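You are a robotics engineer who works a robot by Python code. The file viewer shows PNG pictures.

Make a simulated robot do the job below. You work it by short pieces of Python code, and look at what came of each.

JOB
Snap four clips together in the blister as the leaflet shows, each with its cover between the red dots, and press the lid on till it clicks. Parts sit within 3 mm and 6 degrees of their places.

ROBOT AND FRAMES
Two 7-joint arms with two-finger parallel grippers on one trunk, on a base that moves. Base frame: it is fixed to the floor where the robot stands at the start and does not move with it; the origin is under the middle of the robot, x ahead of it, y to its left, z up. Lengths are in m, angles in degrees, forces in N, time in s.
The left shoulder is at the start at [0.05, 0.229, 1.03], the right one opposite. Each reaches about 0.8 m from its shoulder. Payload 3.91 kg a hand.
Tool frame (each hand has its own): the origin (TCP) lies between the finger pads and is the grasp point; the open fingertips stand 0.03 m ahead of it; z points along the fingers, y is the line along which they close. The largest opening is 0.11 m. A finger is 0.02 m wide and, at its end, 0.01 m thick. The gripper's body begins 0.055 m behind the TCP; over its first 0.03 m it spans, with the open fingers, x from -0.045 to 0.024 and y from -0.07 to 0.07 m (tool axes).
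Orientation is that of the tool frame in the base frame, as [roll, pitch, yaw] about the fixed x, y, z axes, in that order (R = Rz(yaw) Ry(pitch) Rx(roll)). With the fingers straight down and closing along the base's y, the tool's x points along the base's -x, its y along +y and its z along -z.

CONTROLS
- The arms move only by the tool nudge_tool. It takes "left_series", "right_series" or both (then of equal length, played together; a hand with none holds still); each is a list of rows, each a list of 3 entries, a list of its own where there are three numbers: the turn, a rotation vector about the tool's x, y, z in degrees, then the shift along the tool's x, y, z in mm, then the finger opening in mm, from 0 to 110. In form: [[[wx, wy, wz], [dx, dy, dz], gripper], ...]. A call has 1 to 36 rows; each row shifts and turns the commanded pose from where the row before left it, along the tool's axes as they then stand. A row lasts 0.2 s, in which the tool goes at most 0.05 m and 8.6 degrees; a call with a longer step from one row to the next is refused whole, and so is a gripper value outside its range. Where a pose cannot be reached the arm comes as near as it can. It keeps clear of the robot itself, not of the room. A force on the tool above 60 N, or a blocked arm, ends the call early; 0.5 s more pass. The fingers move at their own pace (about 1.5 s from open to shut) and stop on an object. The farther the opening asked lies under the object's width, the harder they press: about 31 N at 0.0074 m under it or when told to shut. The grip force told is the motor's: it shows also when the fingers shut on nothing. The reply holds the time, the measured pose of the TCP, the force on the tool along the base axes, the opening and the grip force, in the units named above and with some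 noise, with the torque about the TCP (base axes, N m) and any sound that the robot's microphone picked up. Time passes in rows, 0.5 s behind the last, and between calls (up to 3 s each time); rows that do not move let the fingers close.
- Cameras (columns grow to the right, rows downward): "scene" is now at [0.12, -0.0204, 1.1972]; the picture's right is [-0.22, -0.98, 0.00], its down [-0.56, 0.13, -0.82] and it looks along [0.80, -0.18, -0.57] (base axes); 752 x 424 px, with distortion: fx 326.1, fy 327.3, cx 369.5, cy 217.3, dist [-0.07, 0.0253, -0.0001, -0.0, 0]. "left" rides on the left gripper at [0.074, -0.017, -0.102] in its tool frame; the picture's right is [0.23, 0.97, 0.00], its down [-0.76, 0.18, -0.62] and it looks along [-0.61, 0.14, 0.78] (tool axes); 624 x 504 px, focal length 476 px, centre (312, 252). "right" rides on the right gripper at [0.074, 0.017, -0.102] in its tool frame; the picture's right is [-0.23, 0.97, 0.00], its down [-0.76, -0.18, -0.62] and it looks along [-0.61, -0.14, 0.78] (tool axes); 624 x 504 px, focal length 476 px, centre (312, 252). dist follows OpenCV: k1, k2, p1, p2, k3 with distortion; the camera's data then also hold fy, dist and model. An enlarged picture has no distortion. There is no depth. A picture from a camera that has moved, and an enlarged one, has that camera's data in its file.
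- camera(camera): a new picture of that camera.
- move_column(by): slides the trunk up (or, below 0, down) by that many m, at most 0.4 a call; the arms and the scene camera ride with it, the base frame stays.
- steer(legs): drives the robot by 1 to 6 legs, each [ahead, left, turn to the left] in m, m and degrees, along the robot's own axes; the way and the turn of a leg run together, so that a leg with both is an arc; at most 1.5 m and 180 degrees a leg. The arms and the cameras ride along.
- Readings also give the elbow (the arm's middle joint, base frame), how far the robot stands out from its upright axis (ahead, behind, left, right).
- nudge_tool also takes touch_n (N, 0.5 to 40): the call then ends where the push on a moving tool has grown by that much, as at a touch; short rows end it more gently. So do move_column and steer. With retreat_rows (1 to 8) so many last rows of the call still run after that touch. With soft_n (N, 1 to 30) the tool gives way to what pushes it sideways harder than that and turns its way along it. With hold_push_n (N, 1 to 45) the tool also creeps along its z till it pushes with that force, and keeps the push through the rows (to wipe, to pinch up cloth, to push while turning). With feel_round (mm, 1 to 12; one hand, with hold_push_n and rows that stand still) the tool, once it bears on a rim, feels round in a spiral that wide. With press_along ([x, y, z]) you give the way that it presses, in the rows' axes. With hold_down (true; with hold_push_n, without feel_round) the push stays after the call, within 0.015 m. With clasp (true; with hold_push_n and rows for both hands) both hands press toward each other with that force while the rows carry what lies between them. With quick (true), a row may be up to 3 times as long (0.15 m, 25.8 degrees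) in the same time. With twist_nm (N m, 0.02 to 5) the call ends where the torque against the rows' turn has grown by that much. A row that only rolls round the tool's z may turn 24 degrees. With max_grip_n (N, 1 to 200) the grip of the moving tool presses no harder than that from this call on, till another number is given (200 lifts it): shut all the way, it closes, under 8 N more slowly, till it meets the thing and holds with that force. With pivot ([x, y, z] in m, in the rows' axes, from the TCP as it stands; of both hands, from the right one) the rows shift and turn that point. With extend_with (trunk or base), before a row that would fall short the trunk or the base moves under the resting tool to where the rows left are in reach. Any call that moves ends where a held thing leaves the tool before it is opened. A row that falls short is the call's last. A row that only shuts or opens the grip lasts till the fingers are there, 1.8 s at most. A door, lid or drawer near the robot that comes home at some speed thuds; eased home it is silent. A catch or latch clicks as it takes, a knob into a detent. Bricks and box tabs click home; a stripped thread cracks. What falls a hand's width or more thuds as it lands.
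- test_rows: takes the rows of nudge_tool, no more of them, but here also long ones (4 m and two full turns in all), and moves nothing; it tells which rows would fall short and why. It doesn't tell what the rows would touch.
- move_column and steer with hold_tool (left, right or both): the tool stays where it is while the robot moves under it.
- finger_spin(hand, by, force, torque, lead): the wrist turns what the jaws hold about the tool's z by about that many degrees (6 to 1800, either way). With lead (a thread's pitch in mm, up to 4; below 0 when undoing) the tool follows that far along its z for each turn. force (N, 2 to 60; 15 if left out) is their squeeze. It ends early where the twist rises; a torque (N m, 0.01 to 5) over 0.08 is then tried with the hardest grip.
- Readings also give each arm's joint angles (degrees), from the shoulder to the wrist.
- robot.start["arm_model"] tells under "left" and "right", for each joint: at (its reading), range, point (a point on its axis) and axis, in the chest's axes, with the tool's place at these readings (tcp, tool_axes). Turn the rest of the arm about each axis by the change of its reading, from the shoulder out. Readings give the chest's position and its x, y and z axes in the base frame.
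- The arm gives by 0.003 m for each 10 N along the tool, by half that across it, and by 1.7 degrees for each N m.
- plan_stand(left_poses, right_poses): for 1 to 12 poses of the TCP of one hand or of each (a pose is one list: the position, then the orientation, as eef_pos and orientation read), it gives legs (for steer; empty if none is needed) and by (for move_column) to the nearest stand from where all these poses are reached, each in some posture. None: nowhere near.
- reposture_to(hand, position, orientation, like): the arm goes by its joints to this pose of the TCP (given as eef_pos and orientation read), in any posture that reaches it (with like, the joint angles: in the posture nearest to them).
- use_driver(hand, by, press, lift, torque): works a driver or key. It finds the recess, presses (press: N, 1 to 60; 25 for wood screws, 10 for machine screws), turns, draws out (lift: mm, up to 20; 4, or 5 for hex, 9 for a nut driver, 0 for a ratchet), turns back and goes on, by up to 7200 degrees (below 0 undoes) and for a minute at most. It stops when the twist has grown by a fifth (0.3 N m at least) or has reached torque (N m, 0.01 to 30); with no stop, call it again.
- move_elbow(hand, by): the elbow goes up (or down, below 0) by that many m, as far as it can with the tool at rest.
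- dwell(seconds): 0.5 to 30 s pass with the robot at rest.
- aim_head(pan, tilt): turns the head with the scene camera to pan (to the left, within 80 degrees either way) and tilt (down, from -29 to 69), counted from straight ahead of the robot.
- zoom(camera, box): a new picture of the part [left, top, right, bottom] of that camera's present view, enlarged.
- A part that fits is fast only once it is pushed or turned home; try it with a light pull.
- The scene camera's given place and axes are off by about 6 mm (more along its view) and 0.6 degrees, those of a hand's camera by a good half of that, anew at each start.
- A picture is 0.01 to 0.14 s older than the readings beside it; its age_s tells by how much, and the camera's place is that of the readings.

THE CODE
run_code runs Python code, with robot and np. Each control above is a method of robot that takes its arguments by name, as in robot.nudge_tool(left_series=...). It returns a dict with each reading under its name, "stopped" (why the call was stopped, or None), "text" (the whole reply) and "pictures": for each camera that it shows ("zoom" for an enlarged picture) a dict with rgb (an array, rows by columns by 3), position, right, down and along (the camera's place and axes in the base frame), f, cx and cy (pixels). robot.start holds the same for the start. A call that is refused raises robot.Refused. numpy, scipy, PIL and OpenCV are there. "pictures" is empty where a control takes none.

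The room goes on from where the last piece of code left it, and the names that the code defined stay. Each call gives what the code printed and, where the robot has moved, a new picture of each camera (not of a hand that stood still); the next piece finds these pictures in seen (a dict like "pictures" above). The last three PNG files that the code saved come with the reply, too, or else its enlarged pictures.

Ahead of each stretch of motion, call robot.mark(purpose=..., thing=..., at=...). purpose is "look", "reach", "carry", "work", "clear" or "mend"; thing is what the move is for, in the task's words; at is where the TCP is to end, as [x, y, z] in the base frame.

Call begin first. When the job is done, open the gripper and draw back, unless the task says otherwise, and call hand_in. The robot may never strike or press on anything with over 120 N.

Request:
begin()

```text
The code runs in /workdir/runs/start0.
clock: 0.0
left_eef_pos: [0.3894, 0.1476, 1.0834]
left_orientation: [180.0, 0.2, -179.9]
left_force: [0.1, -0.2, 1.2]
left_wrist_torque: [-0.03, -0.02, -0.02]
left_opening: 0.11
left_gripper_force: 0.0
left_joint angles: [113.3, 36.1, -73.6, 99.1, -64.4, 115.2, -108.3]
left_elbow: [0.2891, 0.3946, 1.1421]
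right_eef_pos: [0.3562, -0.2189, 1.1459]
right_orientation: [179.9, 0.1, -180.0]
right_force: [-0.2, 0.6, -0.1]
right_wrist_torque: [0.0, 0.03, -0.02]
right_opening: 0.1099
right_gripper_force: 0.1
right_joint angles: [137.1, 46.2, -92.8, 97.5, -51.2, 115.2, -120.6]
right_elbow: [0.2046, -0.4387, 1.1971]
trunk travel left (down, up): [-0.25, 0.253]
robot x, y, heading: [-0.0029, 0.0006, 0.0]
stands out: [0.435, 0.295, 0.464, 0.502]
chest position: [-0.0003, -0.0005, 1.0301]
chest axes: [[1.0, 0.0, 0.0], [0.0, 1.0, 0.0], [0.0, 0.0, 1.0]]
head pan, tilt: [-12.7, 34.8]
at 0 s; pictures: scene, right, left
```

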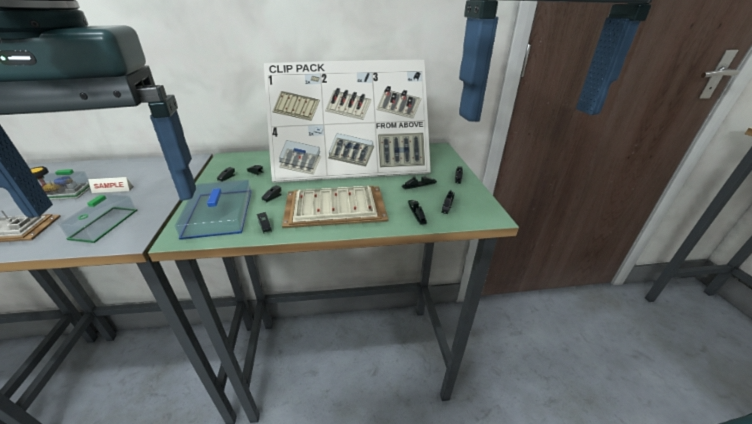

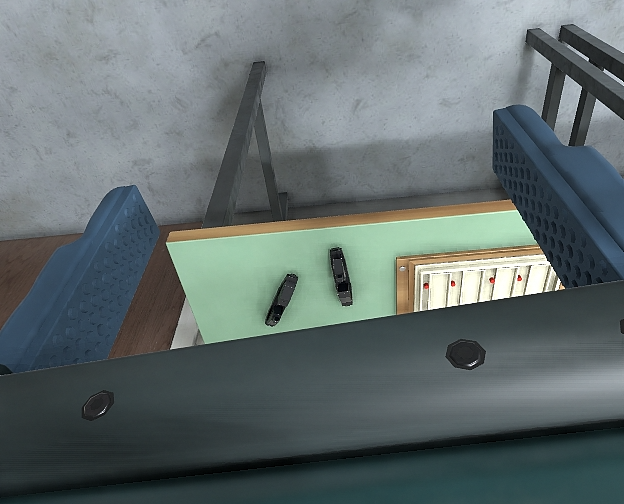

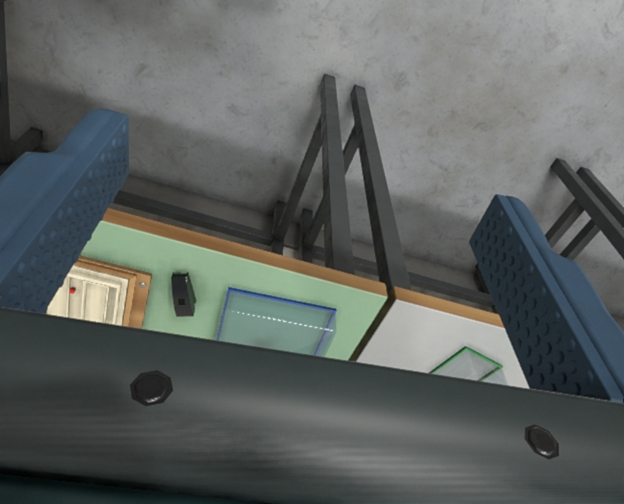

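```python
from PIL import Image
import cv2
print(robot.start.keys())
def sv(p,name):
    Image.fromarray(p['rgb']).save(name)
z=robot.zoom(camera='scene',box=[255,55,440,185]); Z1=z['pictures']['zoom']; print(Z1['rgb'].shape,{k:v for k,v in Z1.items() if k!='rgb'})
sv(Z1,'leaf.png')
z=robot.zoom(camera='scene',box=[270,165,400,240]); Z2=z['pictures']['zoom']; sv(Z2,'blister.png')
z=robot.zoom(camera='scene',box=[165,150,295,245]); Z3=z['pictures']['zoom']; sv(Z3,'leftp.png')
```

```text
dict_keys(['stopped', 'text', 'clock', 'left_eef_pos', 'left_orientation', 'left_force', 'left_wrist_torque', 'left_opening', 'left_gripper_force', 'left_joint angles', 'left_elbow', 'right_eef_pos', 'right_orientation', 'right_force', 'right_wrist_torque', 'right_opening', 'right_gripper_force', 'right_joint angles', 'right_elbow', 'trunk travel left (down, up)', 'robot x, y, heading', 'stands out', 'chest position', 'chest axes', 'head pan, tilt', 'pictures', 'arm_model'])
(421, 752, 3) {'position': array([ 0.12  , -0.0204,  1.1972]), 'right': array([-0.2194, -0.9756,  0.    ]), 'down': array([-0.5564,  0.1251, -0.8215]), 'along': array([ 0.8014, -0.1802, -0.5703]), 'f': 1028.8, 'cx': 447.4, 'cy': 522.2, 'age_s': 0.121}
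at 0 s; pictures: leaf.png, blister.png, leftp.png
```

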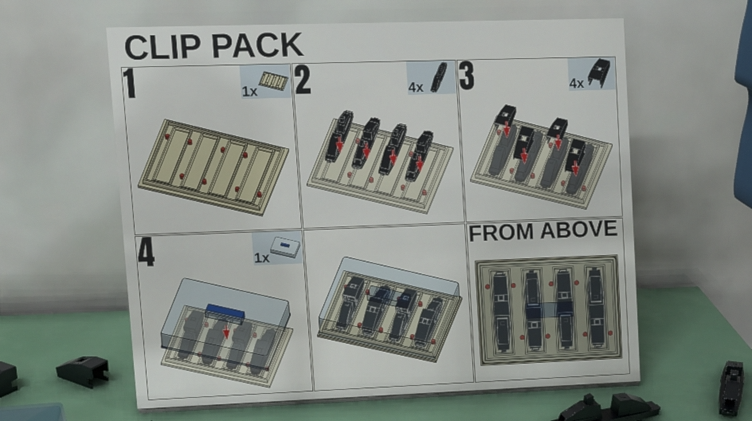

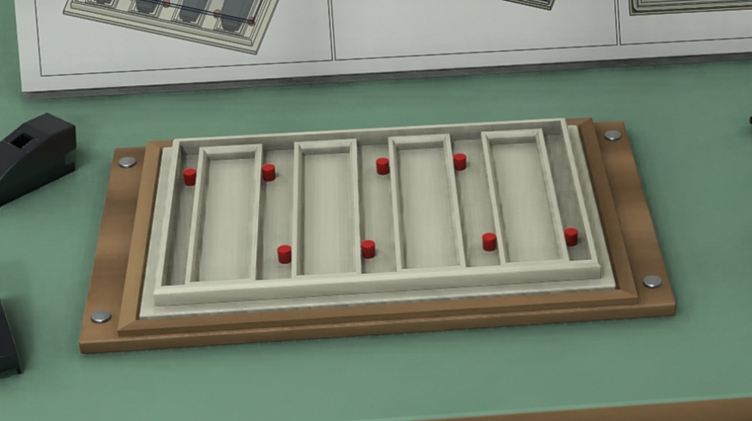

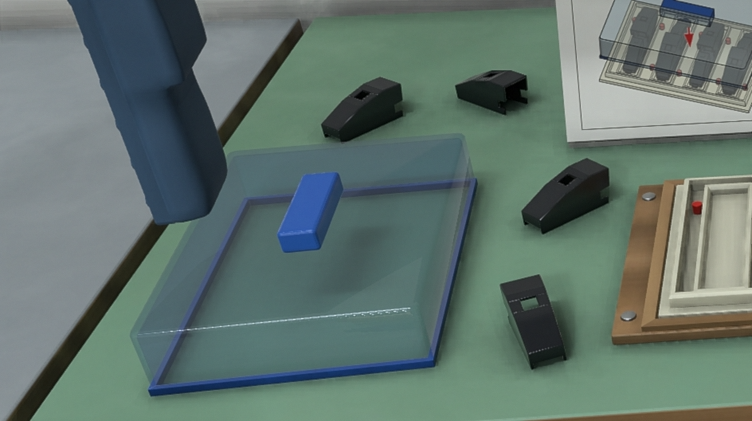

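```python
z=robot.zoom(camera='scene',box=[318,68,376,124]); A=z['pictures']['zoom']; sv(A,'l2.png'); print(A['rgb'].shape)
z=robot.zoom(camera='scene',box=[370,68,428,124]); A=z['pictures']['zoom']; sv(A,'l3.png')
z=robot.zoom(camera='scene',box=[372,120,432,176]); A=z['pictures']['zoom']; sv(A,'l6.png')
```

```text
(421, 752, 3)
at 0 s; pictures: l2.png, l3.png, l6.png
```

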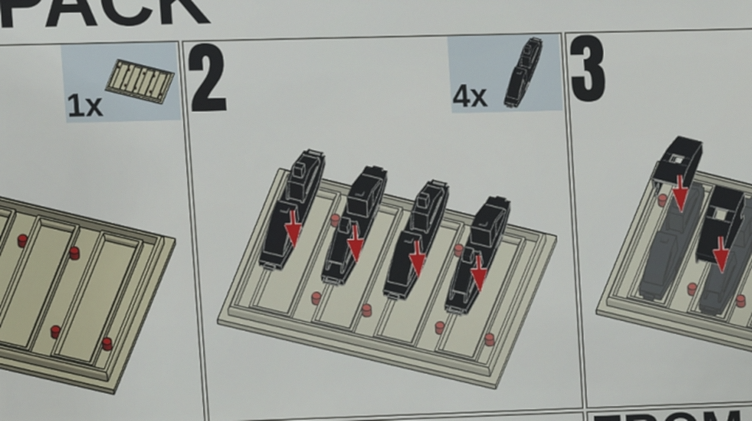

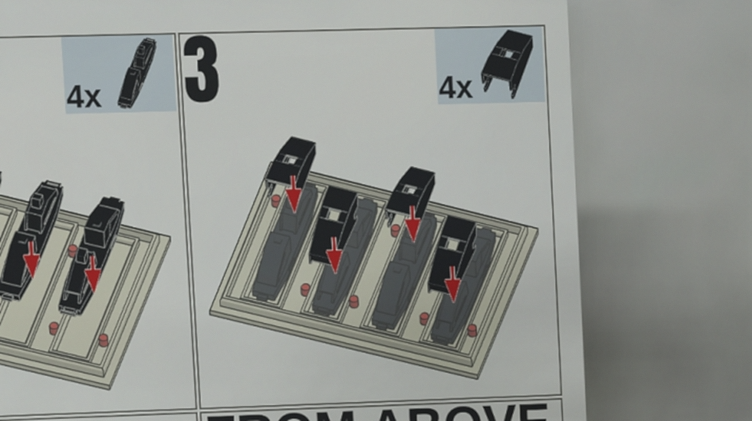

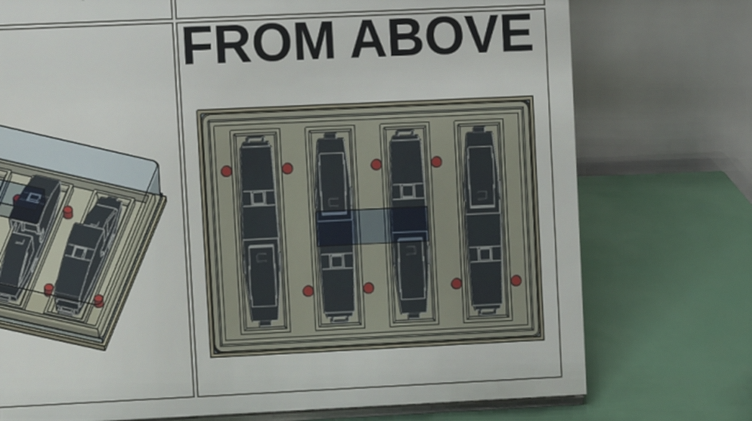

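```python
z=robot.zoom(camera='scene',box=[322,122,380,178]); A=z['pictures']['zoom']; sv(A,'l5.png'); print(A['rgb'].shape)
z=robot.zoom(camera='scene',box=[385,155,485,235]); Z4=z['pictures']['zoom']; sv(Z4,'bodies.png')
z=robot.zoom(camera='scene',box=[0,150,160,260]); A=z['pictures']['zoom']; sv(A,'sample.png')
```

```text
(421, 752, 3)
at 0 s; pictures: l5.png, bodies.png, sample.png
```

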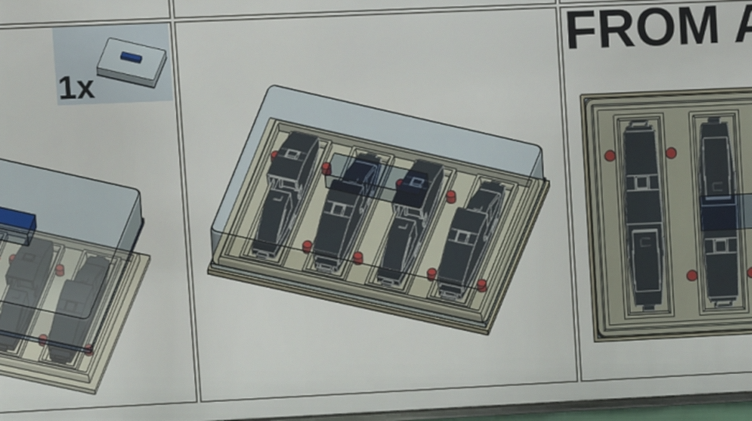

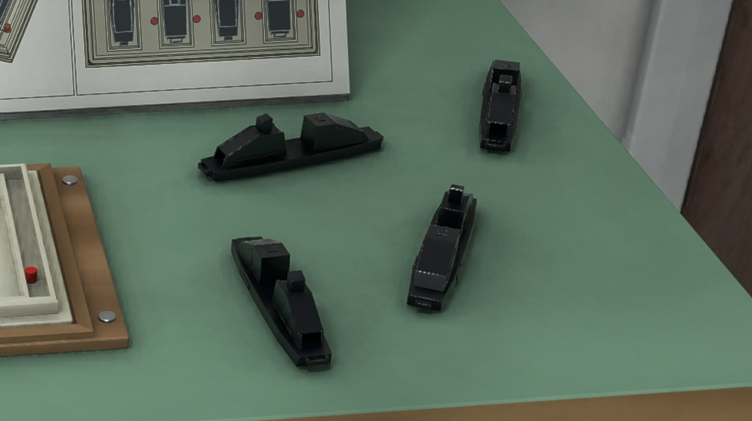

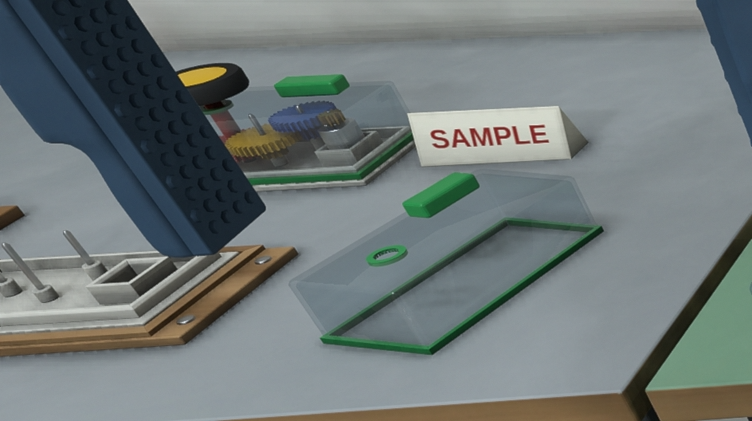

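```python
def zm(cam,box,name=None):
    p=robot.zoom(camera=cam,box=[int(b) for b in box])['pictures']['zoom']
    if name: sv(p,name)
    return p
R1=zm('right',[245,225,375,335],'r1.png')
R2=zm('right',[385,215,575,330],'r2.png')
L1=zm('left',[40,235,230,345],'l1.png')
for p in (R1,R2,L1): print({k:(v if k!='rgb' else v.shape) for k,v in p.items()})
for k,p in robot.start['pictures'].items(): print(k,{k:(v if k!='rgb' else v.shape) for k,v in p.items()})
print(robot.start['arm_model'])
```

```text
{'position': array([ 0.2824, -0.2018,  1.2477]), 'right': array([0.226 , 0.9741, 0.0018]), 'down': array([ 0.7617, -0.1779,  0.623 ]), 'along': array([ 0.6073, -0.1394, -0.7822]), 'f': 2179.7, 'cx': 321.2, 'cy': 123.7, 'age_s': 0.115, 'rgb': (504, 624, 3)}
{'position': array([ 0.2824, -0.2018,  1.2477]), 'right': array([0.226 , 0.9741, 0.0018]), 'down': array([ 0.7617, -0.1779,  0.623 ]), 'along': array([ 0.6073, -0.1394, -0.7822]), 'f': 1562.4, 'cx': -239.7, 'cy': 184.7, 'age_s': 0.115, 'rgb': (504, 624, 3)}
{'position': array([0.3168, 0.1293, 1.1866]), 'right': array([-2.298e-01,  9.732e-01, -3.000e-04]), 'down': array([0.7605, 0.1798, 0.624 ]), 'along': array([ 0.6074,  0.1431, -0.7814]), 'f': 1562.4, 'cx': 893.3, 'cy': 127.2, 'age_s': 0.132, 'rgb': (504, 624, 3)}
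scene {'position': array([ 0.12  , -0.0204,  1.1972]), 'right': array([-0.2194, -0.9756,  0.    ]), 'down': array([-0.5564,  0.1251, -0.8215]), 'along': array([ 0.8014, -0.1802, -0.5703]), 'f': 326.1, 'cx': 369.5, 'cy': 217.3, 'fy': 327.3, 'dist': array([-0.07  ,  0.0253, -0.0001, -0.    ,  0.    ]), 'model': 'radial', 'age_s': 0.121, 'rgb': (424, 752, 3)}
right {'position': array([ 0.2824, -0.2018,  1.2477]), 'right': array([0.226 , 0.9741, 0.0018]), 'down': array([ 0.7617, -0.1779,  0.623 ]), 'along': array([ 0.6073, -0.1394, -0.7822]), 'f': 475.7, 'cx': 312.0, 'cy': 252.0, 'age_s': 0.115, 'rgb': (504, 624, 3)}
left {'position': array([0.3168, 0.1293, 1.1866]), 'right': array([-2.298e-01,  9.732e-01, -3.000e-04]), 'down': array([0.7605, 0.1798, 0.624 ]), 'along': array([ 0.6074,  0.1431, -0.7814]), 'f': 475.7, 'cx': 312.0, 'cy': 252.0, 'age_s': 0.132, 'rgb': (504, 624, 3)}
{'left': {'at': [113.28, 36.09, -73.61, 99.13, -64.39, 115.16, -108.28], 'range': [[-66.0, 170.0], [-23.0, 147.0], [-147.0, 147.0], [2.0, 144.0], [-164.0, 164.0], [-115.0, 115.0], [-172.0, 172.0]], 'point': [[0.05, 0.1646, 0.0], [0.05, 0.229, 0.0], [0.119, 0.2838, 0.0297], [0.2883, 0.3961, 0.1087], [0.3316, 0.3228, 0.1574], [0.3896, 0.1476, 0.2442], [0.3897, 0.1476, 0.1892]], 'axis': [[0.0, -1.0, 0.0], [-0.3952, 0.0, 0.9186], [-0.7423, -0.589, -0.3194], [0.5318, -0.228, -0.8156], [-0.2847, 0.8589, -0.4257], [0.9491, 0.315, 0.0008], [-0.001, 0.0003, 1.0]], 'slides': [False, False, False, False, False, False, False], 'tcp': [0.3898, 0.1475, 0.0542], 'tool_axes': [[-1.0, -0.0014, -0.001], [-0.0014, 1.0, -0.0003], [0.001, -0.0003, -1.0]]}, 'right': {'at': [137.14, 46.2, -92.76, 97.46, -51.17, 115.16, -120.56], 'range': [[-66.0, 170.0], [-23.0, 147.0], [-147.0, 147.0], [2.0, 144.0], [-164.0, 164.0], [-115.0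, 115.0], [-172.0, 172.0]], 'point': [[0.05, -0.1646, 0.0], [0.05, -0.229, 0.0], [0.0938, -0.2961, 0.0472], [0.2065, -0.4389, 0.1672], [0.2613, -0.3766, 0.2194], [0.3552, -0.2177, 0.3062], [0.3552, -0.2176, 0.2512]], 'axis': [[0.0, -1.0, 0.0], [0.7331, 0.0, -0.6802], [0.4708, -0.7217, 0.5074], [-0.7086, 0.0333, 0.7049], [0.46, 0.7792, 0.4256], [-0.8611, 0.5084, -0.0001], [0.0003, 0.0004, -1.0]], 'slides': [False, False, False, False, False, False, False], 'tcp': [0.3552, -0.2176, 0.1162], 'tool_axes': [[-1.0, 0.0, -0.0003], [0.0, 1.0, 0.0004], [0.0003, 0.0004, -1.0]]}}
at 0 s; pictures: r1.png, r2.png, l1.png
```

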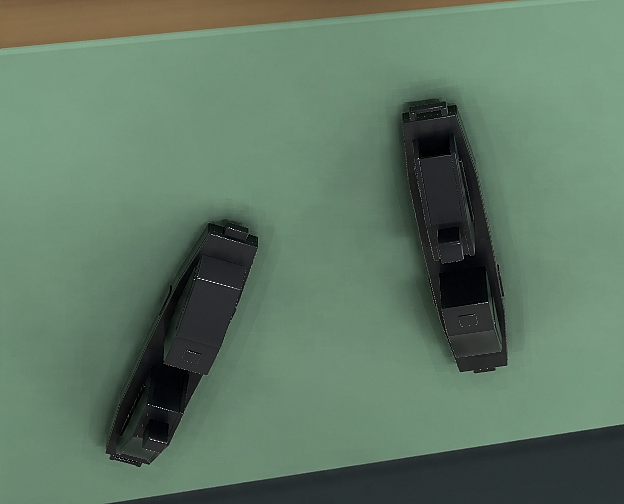

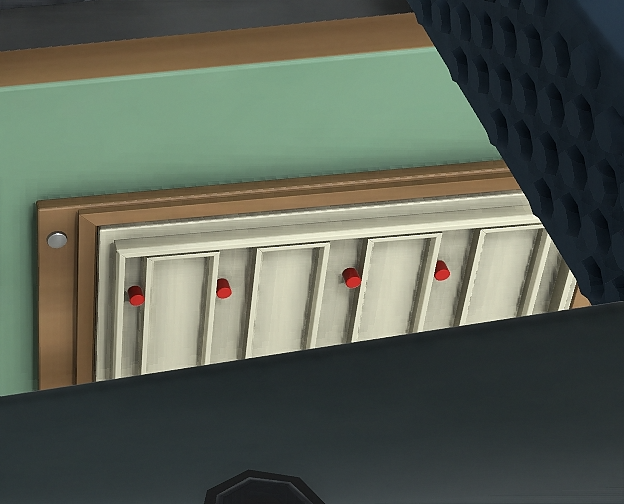

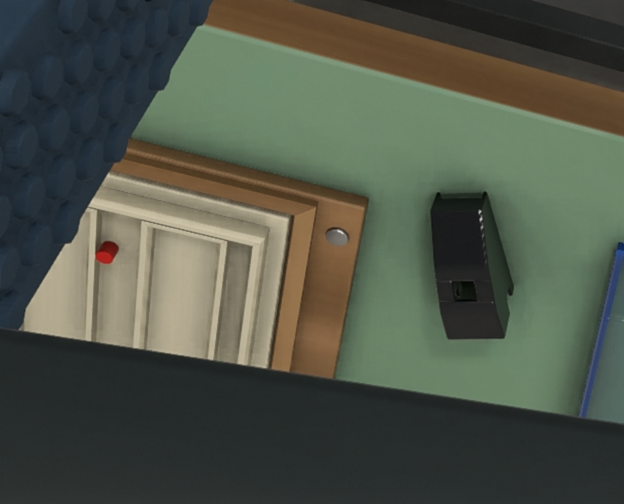

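```python
from scipy.spatial.transform import Rotation as Rot
np.set_printoptions(precision=4,suppress=True,linewidth=150)
def ray(p,u,v):
    if 'dist' in p and p.get('dist') is not None:
        K=np.array([[p['f'],0,p['cx']],[0,p.get('fy',p['f']),p['cy']],[0,0,1]])
        x,y=cv2.undistortPoints(np.array([[[u,v]]],float),K,np.array(p['dist'],float))[0,0]
    else:
        x=(u-p['cx'])/p['f']; y=(v-p['cy'])/p['f']
    d=x*np.array(p['right'])+y*np.array(p['down'])+np.array(p['along'])
    return np.array(p['position']),d/np.linalg.norm(d)
def onz(p,u,v,z):
    o,d=ray(p,u,v); return o+d*(z-o[2])/d[2]
def tri(*obs):
    A=np.zeros((3,3));b=np.zeros(3);rs=[]
    for p,u,v in obs:
        o,d=ray(p,u,v);M=np.eye(3)-np.outer(d,d);A+=M;b+=M@o;rs.append((o,M))
    X=np.linalg.solve(A,b)
    return X,[round(float(np.linalg.norm(M@(X-o)))*1000,2) for o,M in rs]
def proj(p,X):
    d=np.array(X)-np.array(p['position']);z=d@np.array(p['along'])
    return np.stack([p['cx']+p['f']*(d@np.array(p['right']))/z,p['cy']+p['f']*(d@np.array(p['down']))/z],-1)
print(tri((Z2,652,282),(R2,57,239)))
print(tri((Z2,100,316),(L1,337,236)))
for a,b in zip([(571,233),(489,237),(367,244),(284,249)],[(137,300),(224,292),(353,282),(443,274)]):
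    print(tri((Z2,*a),(R2,*b)))
print(tri((Z2,284,249),(L1,104,256)),tri((R2,443,274),(L1,104,256)))
```

```text
(array([ 0.6822, -0.1788,  0.7979]), [0.54, 0.54])
(array([0.7063, 0.0296, 0.7982]), [1.02, 1.02])
(array([ 0.7128, -0.1531,  0.8054]), [1.11, 1.11])
(array([ 0.7149, -0.1205,  0.8068]), [1.03, 1.03])
(array([ 0.7203, -0.0728,  0.8071]), [1.23, 1.23])
(array([ 0.722 , -0.0405,  0.8086]), [1.53, 1.53])
(array([ 0.7221, -0.0422,  0.8086]), [1.54, 1.54]) (array([ 0.7185, -0.0412,  0.8138]), [0.03, 0.03])
at 0 s; pictures: none, as the robot has not moved
```

```python
def bright(p,g=0.55):
    return (255*(p['rgb']/255.)**g).astype(np.uint8)
def svb(p,name,g=0.55,crop=None,s=1):
    im=bright(p,g)
    if crop: im=im[crop[1]:crop[3],crop[0]:crop[2]]
    if s!=1: im=cv2.resize(im,None,fx=s,fy=s,interpolation=cv2.INTER_CUBIC)
    Image.fromarray(im).save(name)
B1=zm('scene',[396,168,442,196]); svb(B1,'b1.png')
B2=zm('scene',[400,187,468,228]); svb(B2,'b2.png')
C1=zm('scene',[212,160,290,206]); svb(C1,'c1.png')
S=robot.start['pictures']['scene']
for n,(u,v) in dict(tfl=(150,254),tfr=(517,228),tbl=(213,155),tbr=(447,143),leafl=(276,181),leafr=(430,174)).items():
    print(n,onz(S,u,v,0.79))
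for n,(u,v) in dict(b1=(418,182),b2=(417,212),b3=(448,203),b4=(459,175),c1=(264,222),c2=(271,194),c3=(255,169),c4=(225,174),lid=(214,212)).items():
    print(n,onz(S,u,v,0.80))
```

```text
tfl [0.6643 0.2919 0.79  ]
tfr [ 0.585  -0.4453  0.79  ]
tbl [1.1264 0.249  0.79  ]
tbr [ 1.0528 -0.4914  0.79  ]
leafl [0.9085 0.0539 0.79  ]
leafr [ 0.8567 -0.3545  0.79  ]
b1 [ 0.8037 -0.3002  0.8   ]
b2 [ 0.6751 -0.2518  0.8   ]
b3 [ 0.6945 -0.3338  0.8   ]
b4 [ 0.8169 -0.4197  0.8   ]
c1 [0.71   0.0748 0.8   ]
c2 [0.8252 0.0631 0.8   ]
c3 [0.9732 0.11   0.8   ]
c4 [0.9615 0.1881 0.8   ]
lid [0.774  0.1865 0.8   ]
at 0 s; pictures: b1.png, b2.png, c1.png
```

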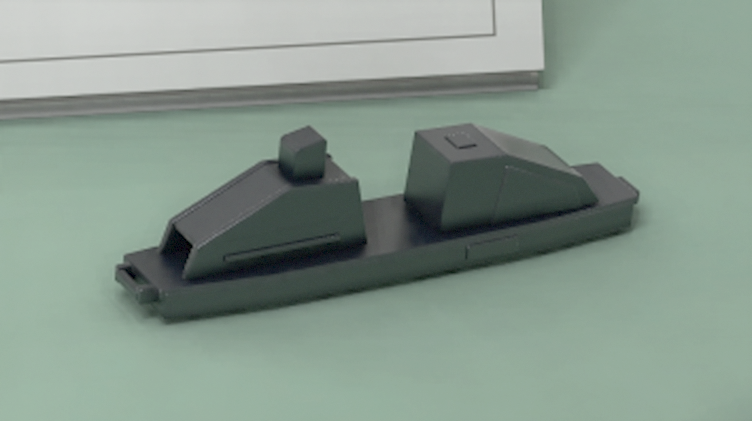

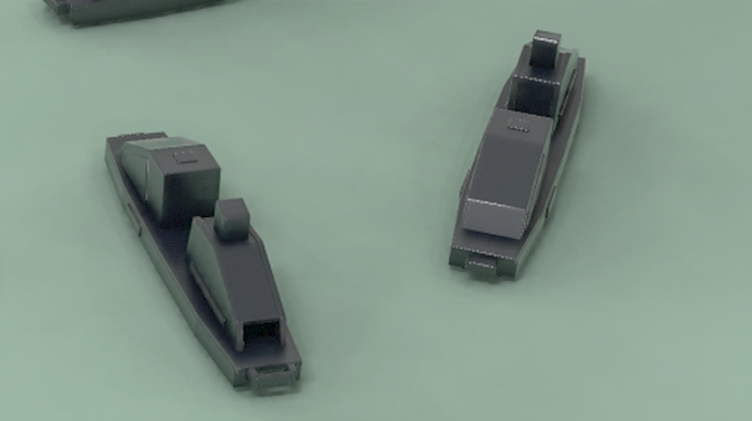

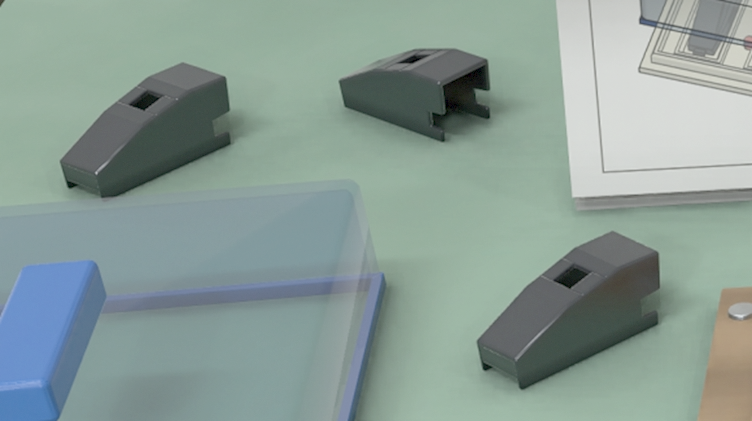

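```python
ZT=0.79
def ang(a,b): d=np.array(b)-np.array(a); return np.degrees(np.arctan2(d[1],d[0]))
# bodies: (plain end, lug end) deck level
bod={'b1':(onz(B1,618,180,ZT+.006),onz(B1,140,272,ZT+.006)),
     'b2':(onz(B2,137,136,ZT+.006),onz(B2,268,366,ZT+.006)),
     'b3':(onz(B2,484,254,ZT+.006),onz(B2,556,55,ZT+.006)),
     'b4':(onz(Z4,506,66,ZT+.006),onz(Z4,495,144,ZT+.006))}
for k,(a,b) in bod.items(): print(k,(a+b)/2,np.linalg.norm(a-b),ang(a,b))
cov={'c2':(onz(C1,658,323,ZT),onz(C1,522,388,ZT)),'c4':(onz(C1,231,143,ZT),onz(C1,104,197,ZT)),'c3':(onz(C1,443,141,ZT),onz(C1,345,107,ZT)),'c1':(onz(L1,511,294,ZT),onz(L1,486,193,ZT))}
for k,(a,b) in cov.items(): print(k,(a+b)/2,np.linalg.norm(a-b),ang(a,b))
for uv in [(150,394),(436,366),(477,184),(247,203)]: print('lid',onz(Z3,*uv,ZT))
for uv in [(154,291),(600,264),(563,120),(175,139)]: print('rim',onz(Z2,*uv,ZT+.016))
for uv in [(190,172),(268,168),(284,249),(367,244),(382,162),(460,157),(489,237),(571,233)]: print('dot',onz(Z2,*uv,ZT+.017))
# leaflet
a=onz(Z1,137,408,ZT);b=onz(Z1,640,382,ZT);print(a,b,ang(b,a))
e=(a-b)/np.linalg.norm(a-b)
for P,uv in ((a,(107,28)),(b,(624,18))):
    o,d=ray(Z1,*uv); t=((P-o)@e)/(d@e); print('top',o+t*d)
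L=[[0.973,0.11,0.83,180,0,180],[0.96,0.188,0.83,180,0,150],[0.71,0.075,0.83,180,0,180],[0.74,-0.14,0.84,180,0,174],[0.77,-0.02,0.84,180,0,174]]
Rr=[[0.817,-0.42,0.83,180,0,150],[0.675,-0.25,0.83,180,0,180],[0.75,-0.02,0.84,180,0,174]]
print(robot.plan_stand(left_poses=L,right_poses=Rr))
```

```text
b1 [ 0.8049 -0.3051  0.796 ] 0.09248224006711712 98.06757361581833
b2 [ 0.6851 -0.2557  0.796 ] 0.0916013429907301 178.40289037175896
b3 [ 0.706  -0.3401  0.796 ] 0.09110842086783279 -34.03935572341315
b4 [ 0.8266 -0.4248  0.796 ] 0.08943449971016776 151.0546401600731
c2 [0.8185 0.0576 0.79  ] 0.04326144992684254 126.86532279059149
c4 [0.953  0.1807 0.79  ] 0.04208867237870197 130.51607802181687
c3 [0.969  0.1182 0.79  ] 0.042678703699949874 45.633585712978594
c1 [0.7071 0.0812 0.79  ] 0.04751978313321141 -165.32699804663645
lid [0.7016 0.2467 0.79  ]
lid [0.6948 0.1202 0.79  ]
lid [0.8685 0.1138 0.79  ]
lid [0.8748 0.2379 0.79  ]
rim [0.7056 0.009  0.806 ]
rim [ 0.6864 -0.1594  0.806 ]
rim [ 0.7997 -0.1699  0.806 ]
rim [ 0.8201 -0.0039  0.806 ]
dot [ 0.7891 -0.0088  0.807 ]
dot [ 0.7853 -0.0407  0.807 ]
dot [ 0.7222 -0.0415  0.807 ]
dot [ 0.7186 -0.0734  0.807 ]
dot [ 0.7797 -0.0877  0.807 ]
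dot [ 0.7766 -0.1203  0.807 ]
dot [ 0.7131 -0.1209  0.807 ]
dot [ 0.7088 -0.153   0.807 ]
[0.9099 0.0648 0.79  ] [ 0.8628 -0.3579  0.79  ] 83.65164224608057
top [1.063  0.0478 1.052 ]
top [ 1.0194 -0.3753  1.0517]
{'stopped': None, 'text': 'legs: [[0.375, -0.075, 0.0], [0.0, 0.0, -15.0]]\nby: 0.0', 'legs': [[0.375, -0.075, 0.0], [0.0, 0.0, -15.0]], 'by': 0.0, 'pictures': {}}
at 0 s; pictures: scene
```

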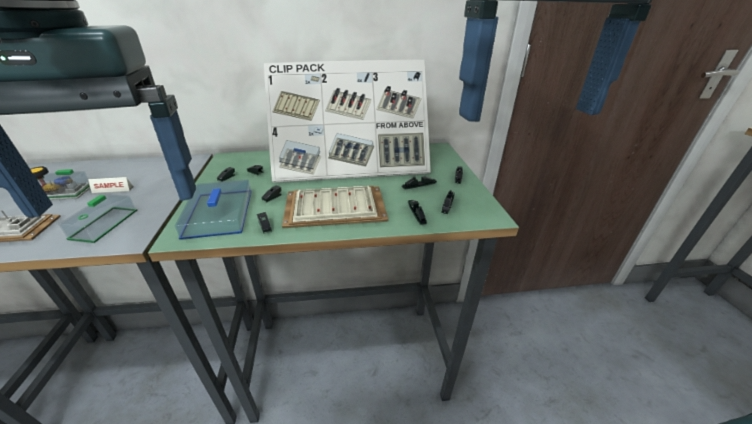

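```python
AM=robot.start['arm_model']
def fk(h,q,full=False):
    m=AM[h];R=np.eye(3);t=np.zeros(3);axs=[];pts=[]
    for i in range(7):
        a=np.array(m['axis'][i]);a=a/np.linalg.norm(a);p=np.array(m['point'][i])
        axs.append(R@a);pts.append(R@p+t)
        Ri=Rot.from_rotvec(a*np.radians(q[i]-m['at'][i])).as_matrix()
        t=R@(p-Ri@p)+t;R=R@Ri
    P=R@np.array(m['tcp'])+t;Rt=R@np.array(m['tool_axes']).T
    return (P,Rt,axs,pts) if full else (P,Rt)
def ik(h,P,R,q0,it=150,center=0.0):
    lo,hi=np.array(AM[h]['range']).T;q=np.array(q0,float)
    for k in range(it):
        p,r,axs,pts=fk(h,q,True)
        e=np.r_[P-p,0.2*Rot.from_matrix(R@r.T).as_rotvec()]
        if np.linalg.norm(e)<2e-4:break
        J=np.array([np.r_[np.cross(a,p-pt),0.2*a] for a,pt in zip(axs,pts)]).T
        w=np.ones(7)
        for _ in range(3):
            Jw=J*w;dq=w*(Jw.T@np.linalg.solve(Jw@Jw.T+1e-4*np.eye(6),e))
            bad=((q>=hi-1e-6)&(dq>0))|((q<=lo+1e-6)&(dq<0))
            if not bad.any():break
            w[bad]=0
        dq=np.degrees(dq);dq*=min(1,10/np.abs(dq).max())
        q=np.clip(q+dq,lo,hi)
    return q,np.linalg.norm(e)
def Rdown(yaw):  # yaw = heading of the tool's -x (camera looks that way)
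    return Rot.from_euler('xyz',[180,0,yaw+180],degrees=True).as_matrix()
print(Rdown(0))
def chk(h,stand,P,yaw,zc=1.03,q0=None):
    Rb=Rot.from_euler('z',stand[2],degrees=True).as_matrix()
    p=Rb.T@(np.array(P)-[stand[0],stand[1],zc]);
    q=np.array(AM[h]['at'] if q0 is None else q0);p0,r0=fk(h,q)
    for s in np.linspace(0,1,8)[1:]:
        q,e=ik(h,p0+(p-p0)*s,Rdown((yaw-stand[2])*s),q)
    return q.round(0),round(e,4),fk(h,q,True)[3][3].round(2)
for st in ([0.35,-0.04,-6.3],[0.38,-0.04,-6.3]):
  print(st)
  for n,h,P,y in [('c3','left',[0.969,0.11,0.83],45),('c3up','left',[0.969,0.11,0.90],45),('c4','left',[0.96,0.188,0.83],-50),('c1','left',[0.71,0.075,0.83],15),('c2','left',[0.82,0.06,0.83],-53),('p1','left',[0.78,-0.025,0.84],-6),('p1','left',[0.78,-0.025,0.84],174),('p1','left',[0.78,-0.025,0.84],-186),('p4','left',[0.72,-0.14,0.84],-6),('p3','left',[0.77,-0.1,0.84],-6),('lid','left',[0.785,0.18,0.86],-3),('lid2','left',[0.752,-0.08,0.87],84),('lid2','left',[0.752,-0.08,0.87],-96),
     ('b1','right',[0.805,-0.305,0.83],98),('b1','right',[0.805,-0.305,0.83],-82),('b2','right',[0.685,-0.256,0.83],0),('b3','right',[0.706,-0.34,0.83],-34),('b4','right',[0.826,-0.425,0.83],-29),('p1','right',[0.755,-0.025,0.84],-6),('p3','right',[0.755,-0.1,0.84],-6)]:
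    print(n,y,*chk(h,st,P,y))
```

```text
[[-1.  0.  0.]
 [ 0.  1.  0.]
 [ 0.  0. -1.]]
[0.35, -0.04, -6.3]
c3 45 [ 89.  28. -90.  60. -90.  89. -97.] 0.0001 [ 0.33  0.36 -0.  ]
c3up 45 [ 96.  27. -89.  58. -88.  96. -98.] 0.0001 [0.33 0.35 0.03]
c4 -50 [ 100.   45. -108.   82.  -92.   78. -172.] 0.0648 [0.28 0.43 0.04]
c1 15 [ 89.  48. -91. 128. -92.  89. -79.] 0.0 [ 0.27  0.45 -0.  ]
c2 -53 [  85.   39.  -85.  102.  -94.   92. -164.] 0.0 [ 0.3   0.41 -0.02]
p1 -6 [  90.   26.  -90.  103.  -90.   90. -103.] 0.0 [ 0.34  0.35 -0.  ]
p1 174 [ 104.   25. -106.  103.  -80.   77.   76.] 0.0001 [0.33 0.34 0.06]
p1 -186 [ 162.  -23. -147.  129. -149.   -5. -172.] 0.1174 [0.15 0.1  0.26]
p4 -6 [ 92.   6. -92.  96. -88.  88. -89.] 0.0 [0.36 0.24 0.01]
p3 -6 [ 91.  13. -91.  94. -89.  89. -99.] 0.0 [0.36 0.28 0.01]
lid -3 [  89.   62.  -85.  115.  -89.   94. -124.] 0.0 [ 0.21  0.49 -0.  ]
lid2 84 [101.  17. -97. 101. -80.  84.  -7.] 0.0001 [0.35 0.3  0.06]
lid2 -96 [  94.   18.  -89.  106.  -89.   91. -172.] 0.0386 [0.35 0.31 0.02]
b1 98 [ 128.   28. -147.  123. -112.   45. -172.] 0.1151 [ 0.28 -0.36  0.16]
b1 -82 [ 109.   42. -118.   98.  -77.   73.  -54.] 0.0 [ 0.28 -0.42  0.07]
b2 0 [ 107.   50. -111.  126.  -86.   77. -112.] 0.0 [ 0.26 -0.45  0.06]
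b3 -34 [ 110.   62. -115.  120.  -86.   79.  -96.] 0.0 [ 0.21 -0.49  0.05]
b4 -29 [ 103.   52. -111.   85.  -81.   80. -127.] 0.0 [ 0.25 -0.46  0.04]
p1 -6 [ 107.    3. -108.   92.  -73.   73.  -97.] 0.0001 [ 0.35 -0.22  0.08]
p3 -6 [ 107.   16. -109.  101.  -76.   73. -100.] 0.0 [ 0.34 -0.3   0.08]
[0.38, -0.04, -6.3]
c3 45 [ 89.  33. -90.  71. -90.  89. -91.] 0.0 [ 0.32  0.38 -0.  ]
c3up 45 [ 96.  33. -89.  70. -87.  96. -91.] 0.0 [0.32 0.38 0.03]
c4 -50 [ 102.   46. -110.   88.  -89.   78. -172.] 0.0494 [0.27 0.44 0.04]
c1 15 [ 89.  48. -92. 134. -92.  89. -73.] 0.0 [ 0.27  0.45 -0.  ]
c2 -53 [  85.   41.  -85.  109.  -93.   92. -159.] 0.0 [ 0.3   0.42 -0.02]
p1 -6 [ 90.  27. -90. 109. -90.  90. -98.] 0.0 [0.33 0.35 0.  ]
p1 174 [ 105.   25. -107.  109.  -80.   76.   81.] 0.0002 [0.33 0.34 0.07]
code8:25: RuntimeWarning: divide by zero encountered in scalar divide
  dq=np.degrees(dq);dq*=min(1,10/np.abs(dq).max())
p1 -186 [ 163.  -23. -147.  125. -164.  -18. -155.] 0.0868 [0.15 0.1  0.26]
p4 -6 [ 93.   5. -93. 101. -88.  87. -84.] 0.0 [0.36 0.24 0.02]
p3 -6 [ 91.  13. -92. 100. -89.  89. -93.] 0.0 [0.36 0.28 0.01]
lid -3 [  89.   65.  -84.  122.  -88.   94. -120.] 0.0 [ 0.2  0.5 -0. ]
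lid2 84 [102.  17. -97. 106. -80.  83.  -1.] 0.0002 [0.35 0.3  0.06]
lid2 -96 [  82.   16.  -76.  109.  -96.  104. -172.] 0.0253 [ 0.35  0.3  -0.04]
b1 98 [ 129.   29. -147.  127. -111.   48. -172.] 0.1076 [ 0.27 -0.37  0.16]
b1 -82 [ 111.   46. -119.  105.  -79.   73.  -50.] 0.0 [ 0.27 -0.44  0.07]
b2 0 [ 108.   52. -112.  133.  -87.   77. -108.] 0.0 [ 0.25 -0.46  0.06]
b3 -34 [ 111.   66. -116.  127.  -87.   80.  -94.] 0.0 [ 0.19 -0.5   0.04]
b4 -29 [ 105.   58. -112.   93.  -83.   80. -124.] 0.0 [ 0.23 -0.48  0.04]
p1 -6 [ 108.    4. -109.   98.  -73.   71.  -91.] 0.0001 [ 0.35 -0.23  0.09]
p3 -6 [ 108.   17. -109.  108.  -77.   72.  -95.] 0.0 [ 0.34 -0.3   0.09]
at 0 s; pictures: none, as the robot has not moved
```

```python
LOG=[]
robot.mark(purpose='look',thing='blister and clip parts',at=list(robot.start['right_eef_pos']))
r=robot.aim_head(pan=0,tilt=52); print(r['text'])
```

```text
clock: 1.2
left_eef_pos: [0.3894, 0.1476, 1.0834]
left_orientation: [180.0, 0.2, -179.9]
left_force: [0.7, -1.0, -0.4]
left_wrist_torque: [0.01, 0.0, 0.0]
left_opening: 0.11
left_gripper_force: 0.1
left_joint angles: [113.3, 36.1, -73.6, 99.1, -64.4, 115.2, -108.3]
left_elbow: [0.2891, 0.3946, 1.1421]
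right_eef_pos: [0.3562, -0.2189, 1.1459]
right_orientation: [179.9, 0.1, -180.0]
right_force: [0.1, 0.2, 0.2]
right_wrist_torque: [0.01, -0.03, 0.0]
right_opening: 0.1099
right_gripper_force: 0.1
right_joint angles: [137.1, 46.2, -92.8, 97.5, -51.2, 115.2, -120.6]
right_elbow: [0.2046, -0.4387, 1.1971]
trunk travel left (down, up): [-0.25, 0.253]
robot x, y, heading: [-0.0029, 0.0006, 0.0]
stands out: [0.435, 0.295, 0.464, 0.502]
chest position: [-0.0003, -0.0005, 1.0301]
chest axes: [[1.0, 0.0, 0.0], [0.0, 1.0, 0.0], [0.0, 0.0, 1.0]]
head pan, tilt: [0.1, 52.0]
at 1 s; pictures: scene
```

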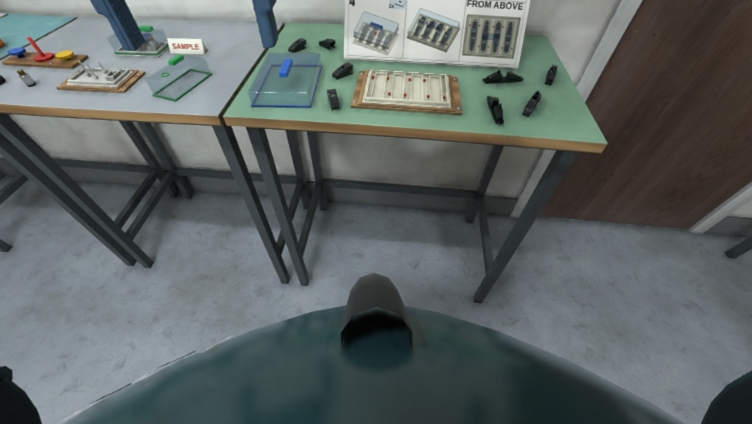

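```python
S1=zm('scene',[345,55,470,125])
print(S1['position'],S1['along'])
S=seen['scene']
for uv in [(305,285),(478,302)]: print(onz(S,*uv,0))
robot.mark(purpose='reach',thing='clip bodies on the table',at=[0.69,-0.295,1.146])
r=robot.steer(legs=[[0.36,-0.02,-6.2]]); print(r['text'])
```

```text
[0.108  0.0001 1.1712] [ 0.6158  0.001  -0.7879]
[0.6854 0.2554 0.    ]
[ 0.6138 -0.4146  0.    ]
clock: 3.8
left_eef_pos: [0.7677, 0.0632, 1.0853]
left_orientation: [-180.0, 0.0, 173.7]
left_force: [-0.8, 0.9, -1.1]
left_wrist_torque: [0.02, 0.05, -0.03]
left_opening: 0.11
left_gripper_force: 0.0
left_joint angles: [113.3, 36.1, -73.6, 99.1, -64.4, 115.2, -108.3]
left_elbow: [0.6925, 0.3229, 1.1373]
right_eef_pos: [0.6934, -0.2946, 1.1463]
right_orientation: [-180.0, -0.1, 173.7]
right_force: [0.0, 0.0, 0.3]
right_wrist_torque: [0.02, -0.02, 0.02]
right_opening: 0.1099
right_gripper_force: 0.0
right_joint angles: [137.1, 46.2, -92.8, 97.5, -51.2, 115.2, -120.6]
right_elbow: [0.5209, -0.4997, 1.1961]
trunk travel left (down, up): [-0.25, 0.253]
robot x, y, heading: [0.3636, -0.0438, -6.4]
stands out: [0.435, 0.295, 0.464, 0.502]
chest position: [0.3638, -0.0399, 1.0303]
chest axes: [[0.9939, -0.1106, -0.0003], [0.1106, 0.9939, 0.0], [0.0003, -0.0001, 1.0]]
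head pan, tilt: [0.1, 52.0]
at 4 s; pictures: scene, right, left, 021_zoom.png
```

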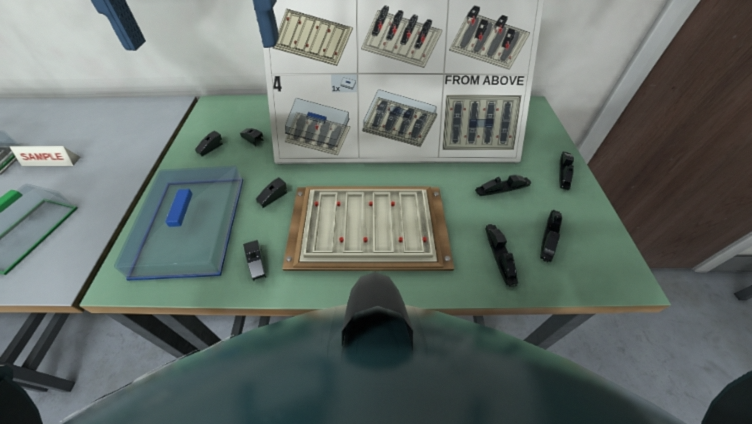

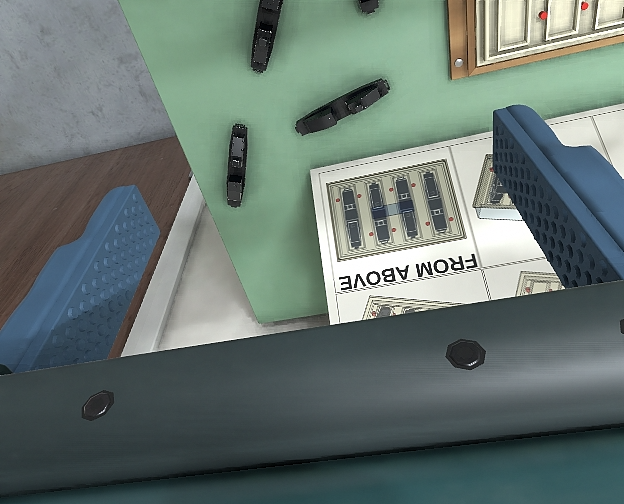

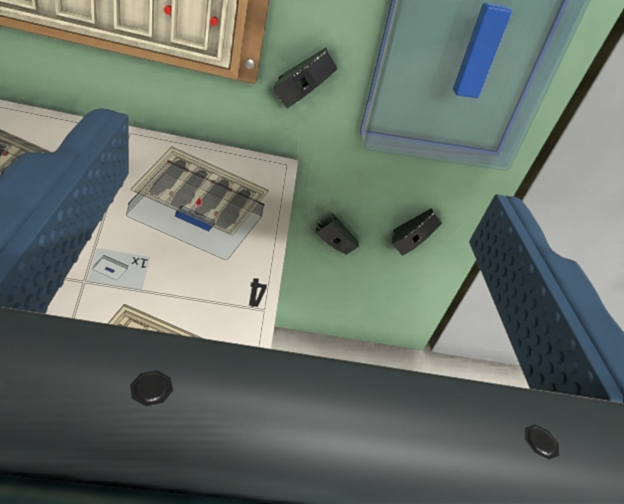

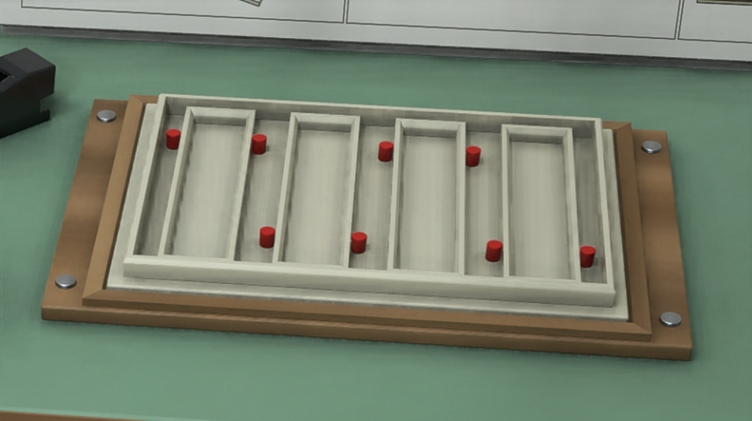

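```python
ST=r
P1=dict(seen)
S2=zm('scene',[278,178,460,280],'s2.png')
R3=zm('right',[440,0,624,110],'r3.png')
L2=zm('left',[130,0,345,120],'l2.png')
```

```text
at 4 s; pictures: s2.png, r3.png, l2.png
```

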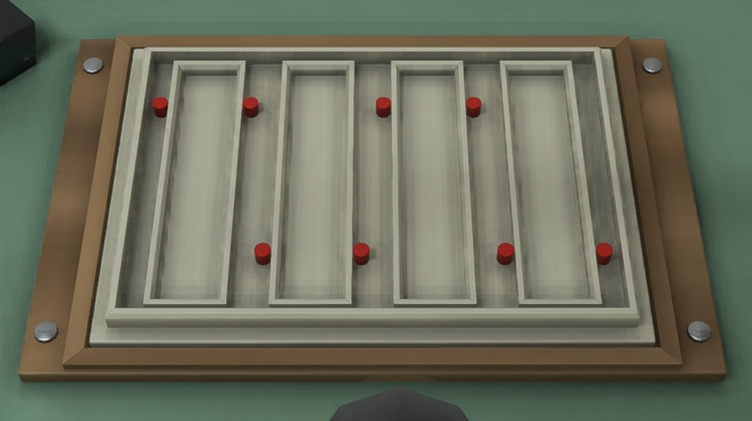

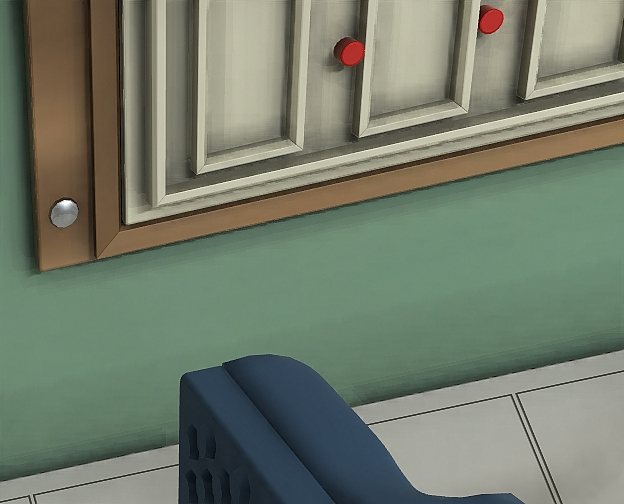

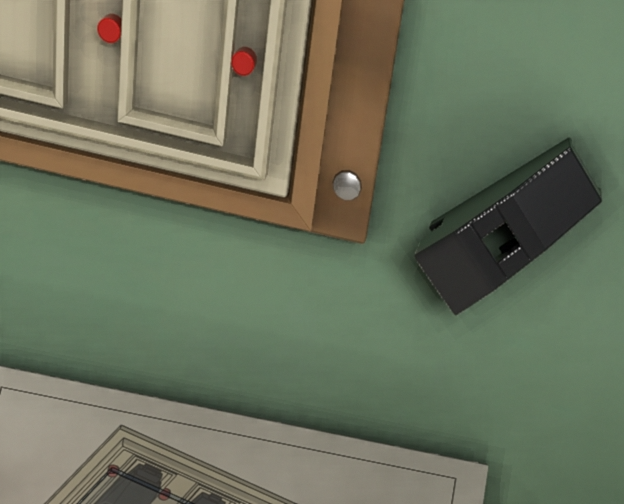

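```python
S3=zm('scene',[468,146,598,219]); svb(S3,'s3.png')
S4=zm('scene',[462,205,612,292]); svb(S4,'s4.png')
R4=zm('right',[320,150,480,280]); svb(R4,'r4.png',0.7,s=1.6)
```

```text
at 4 s; pictures: s3.png, s4.png, r4.png
```

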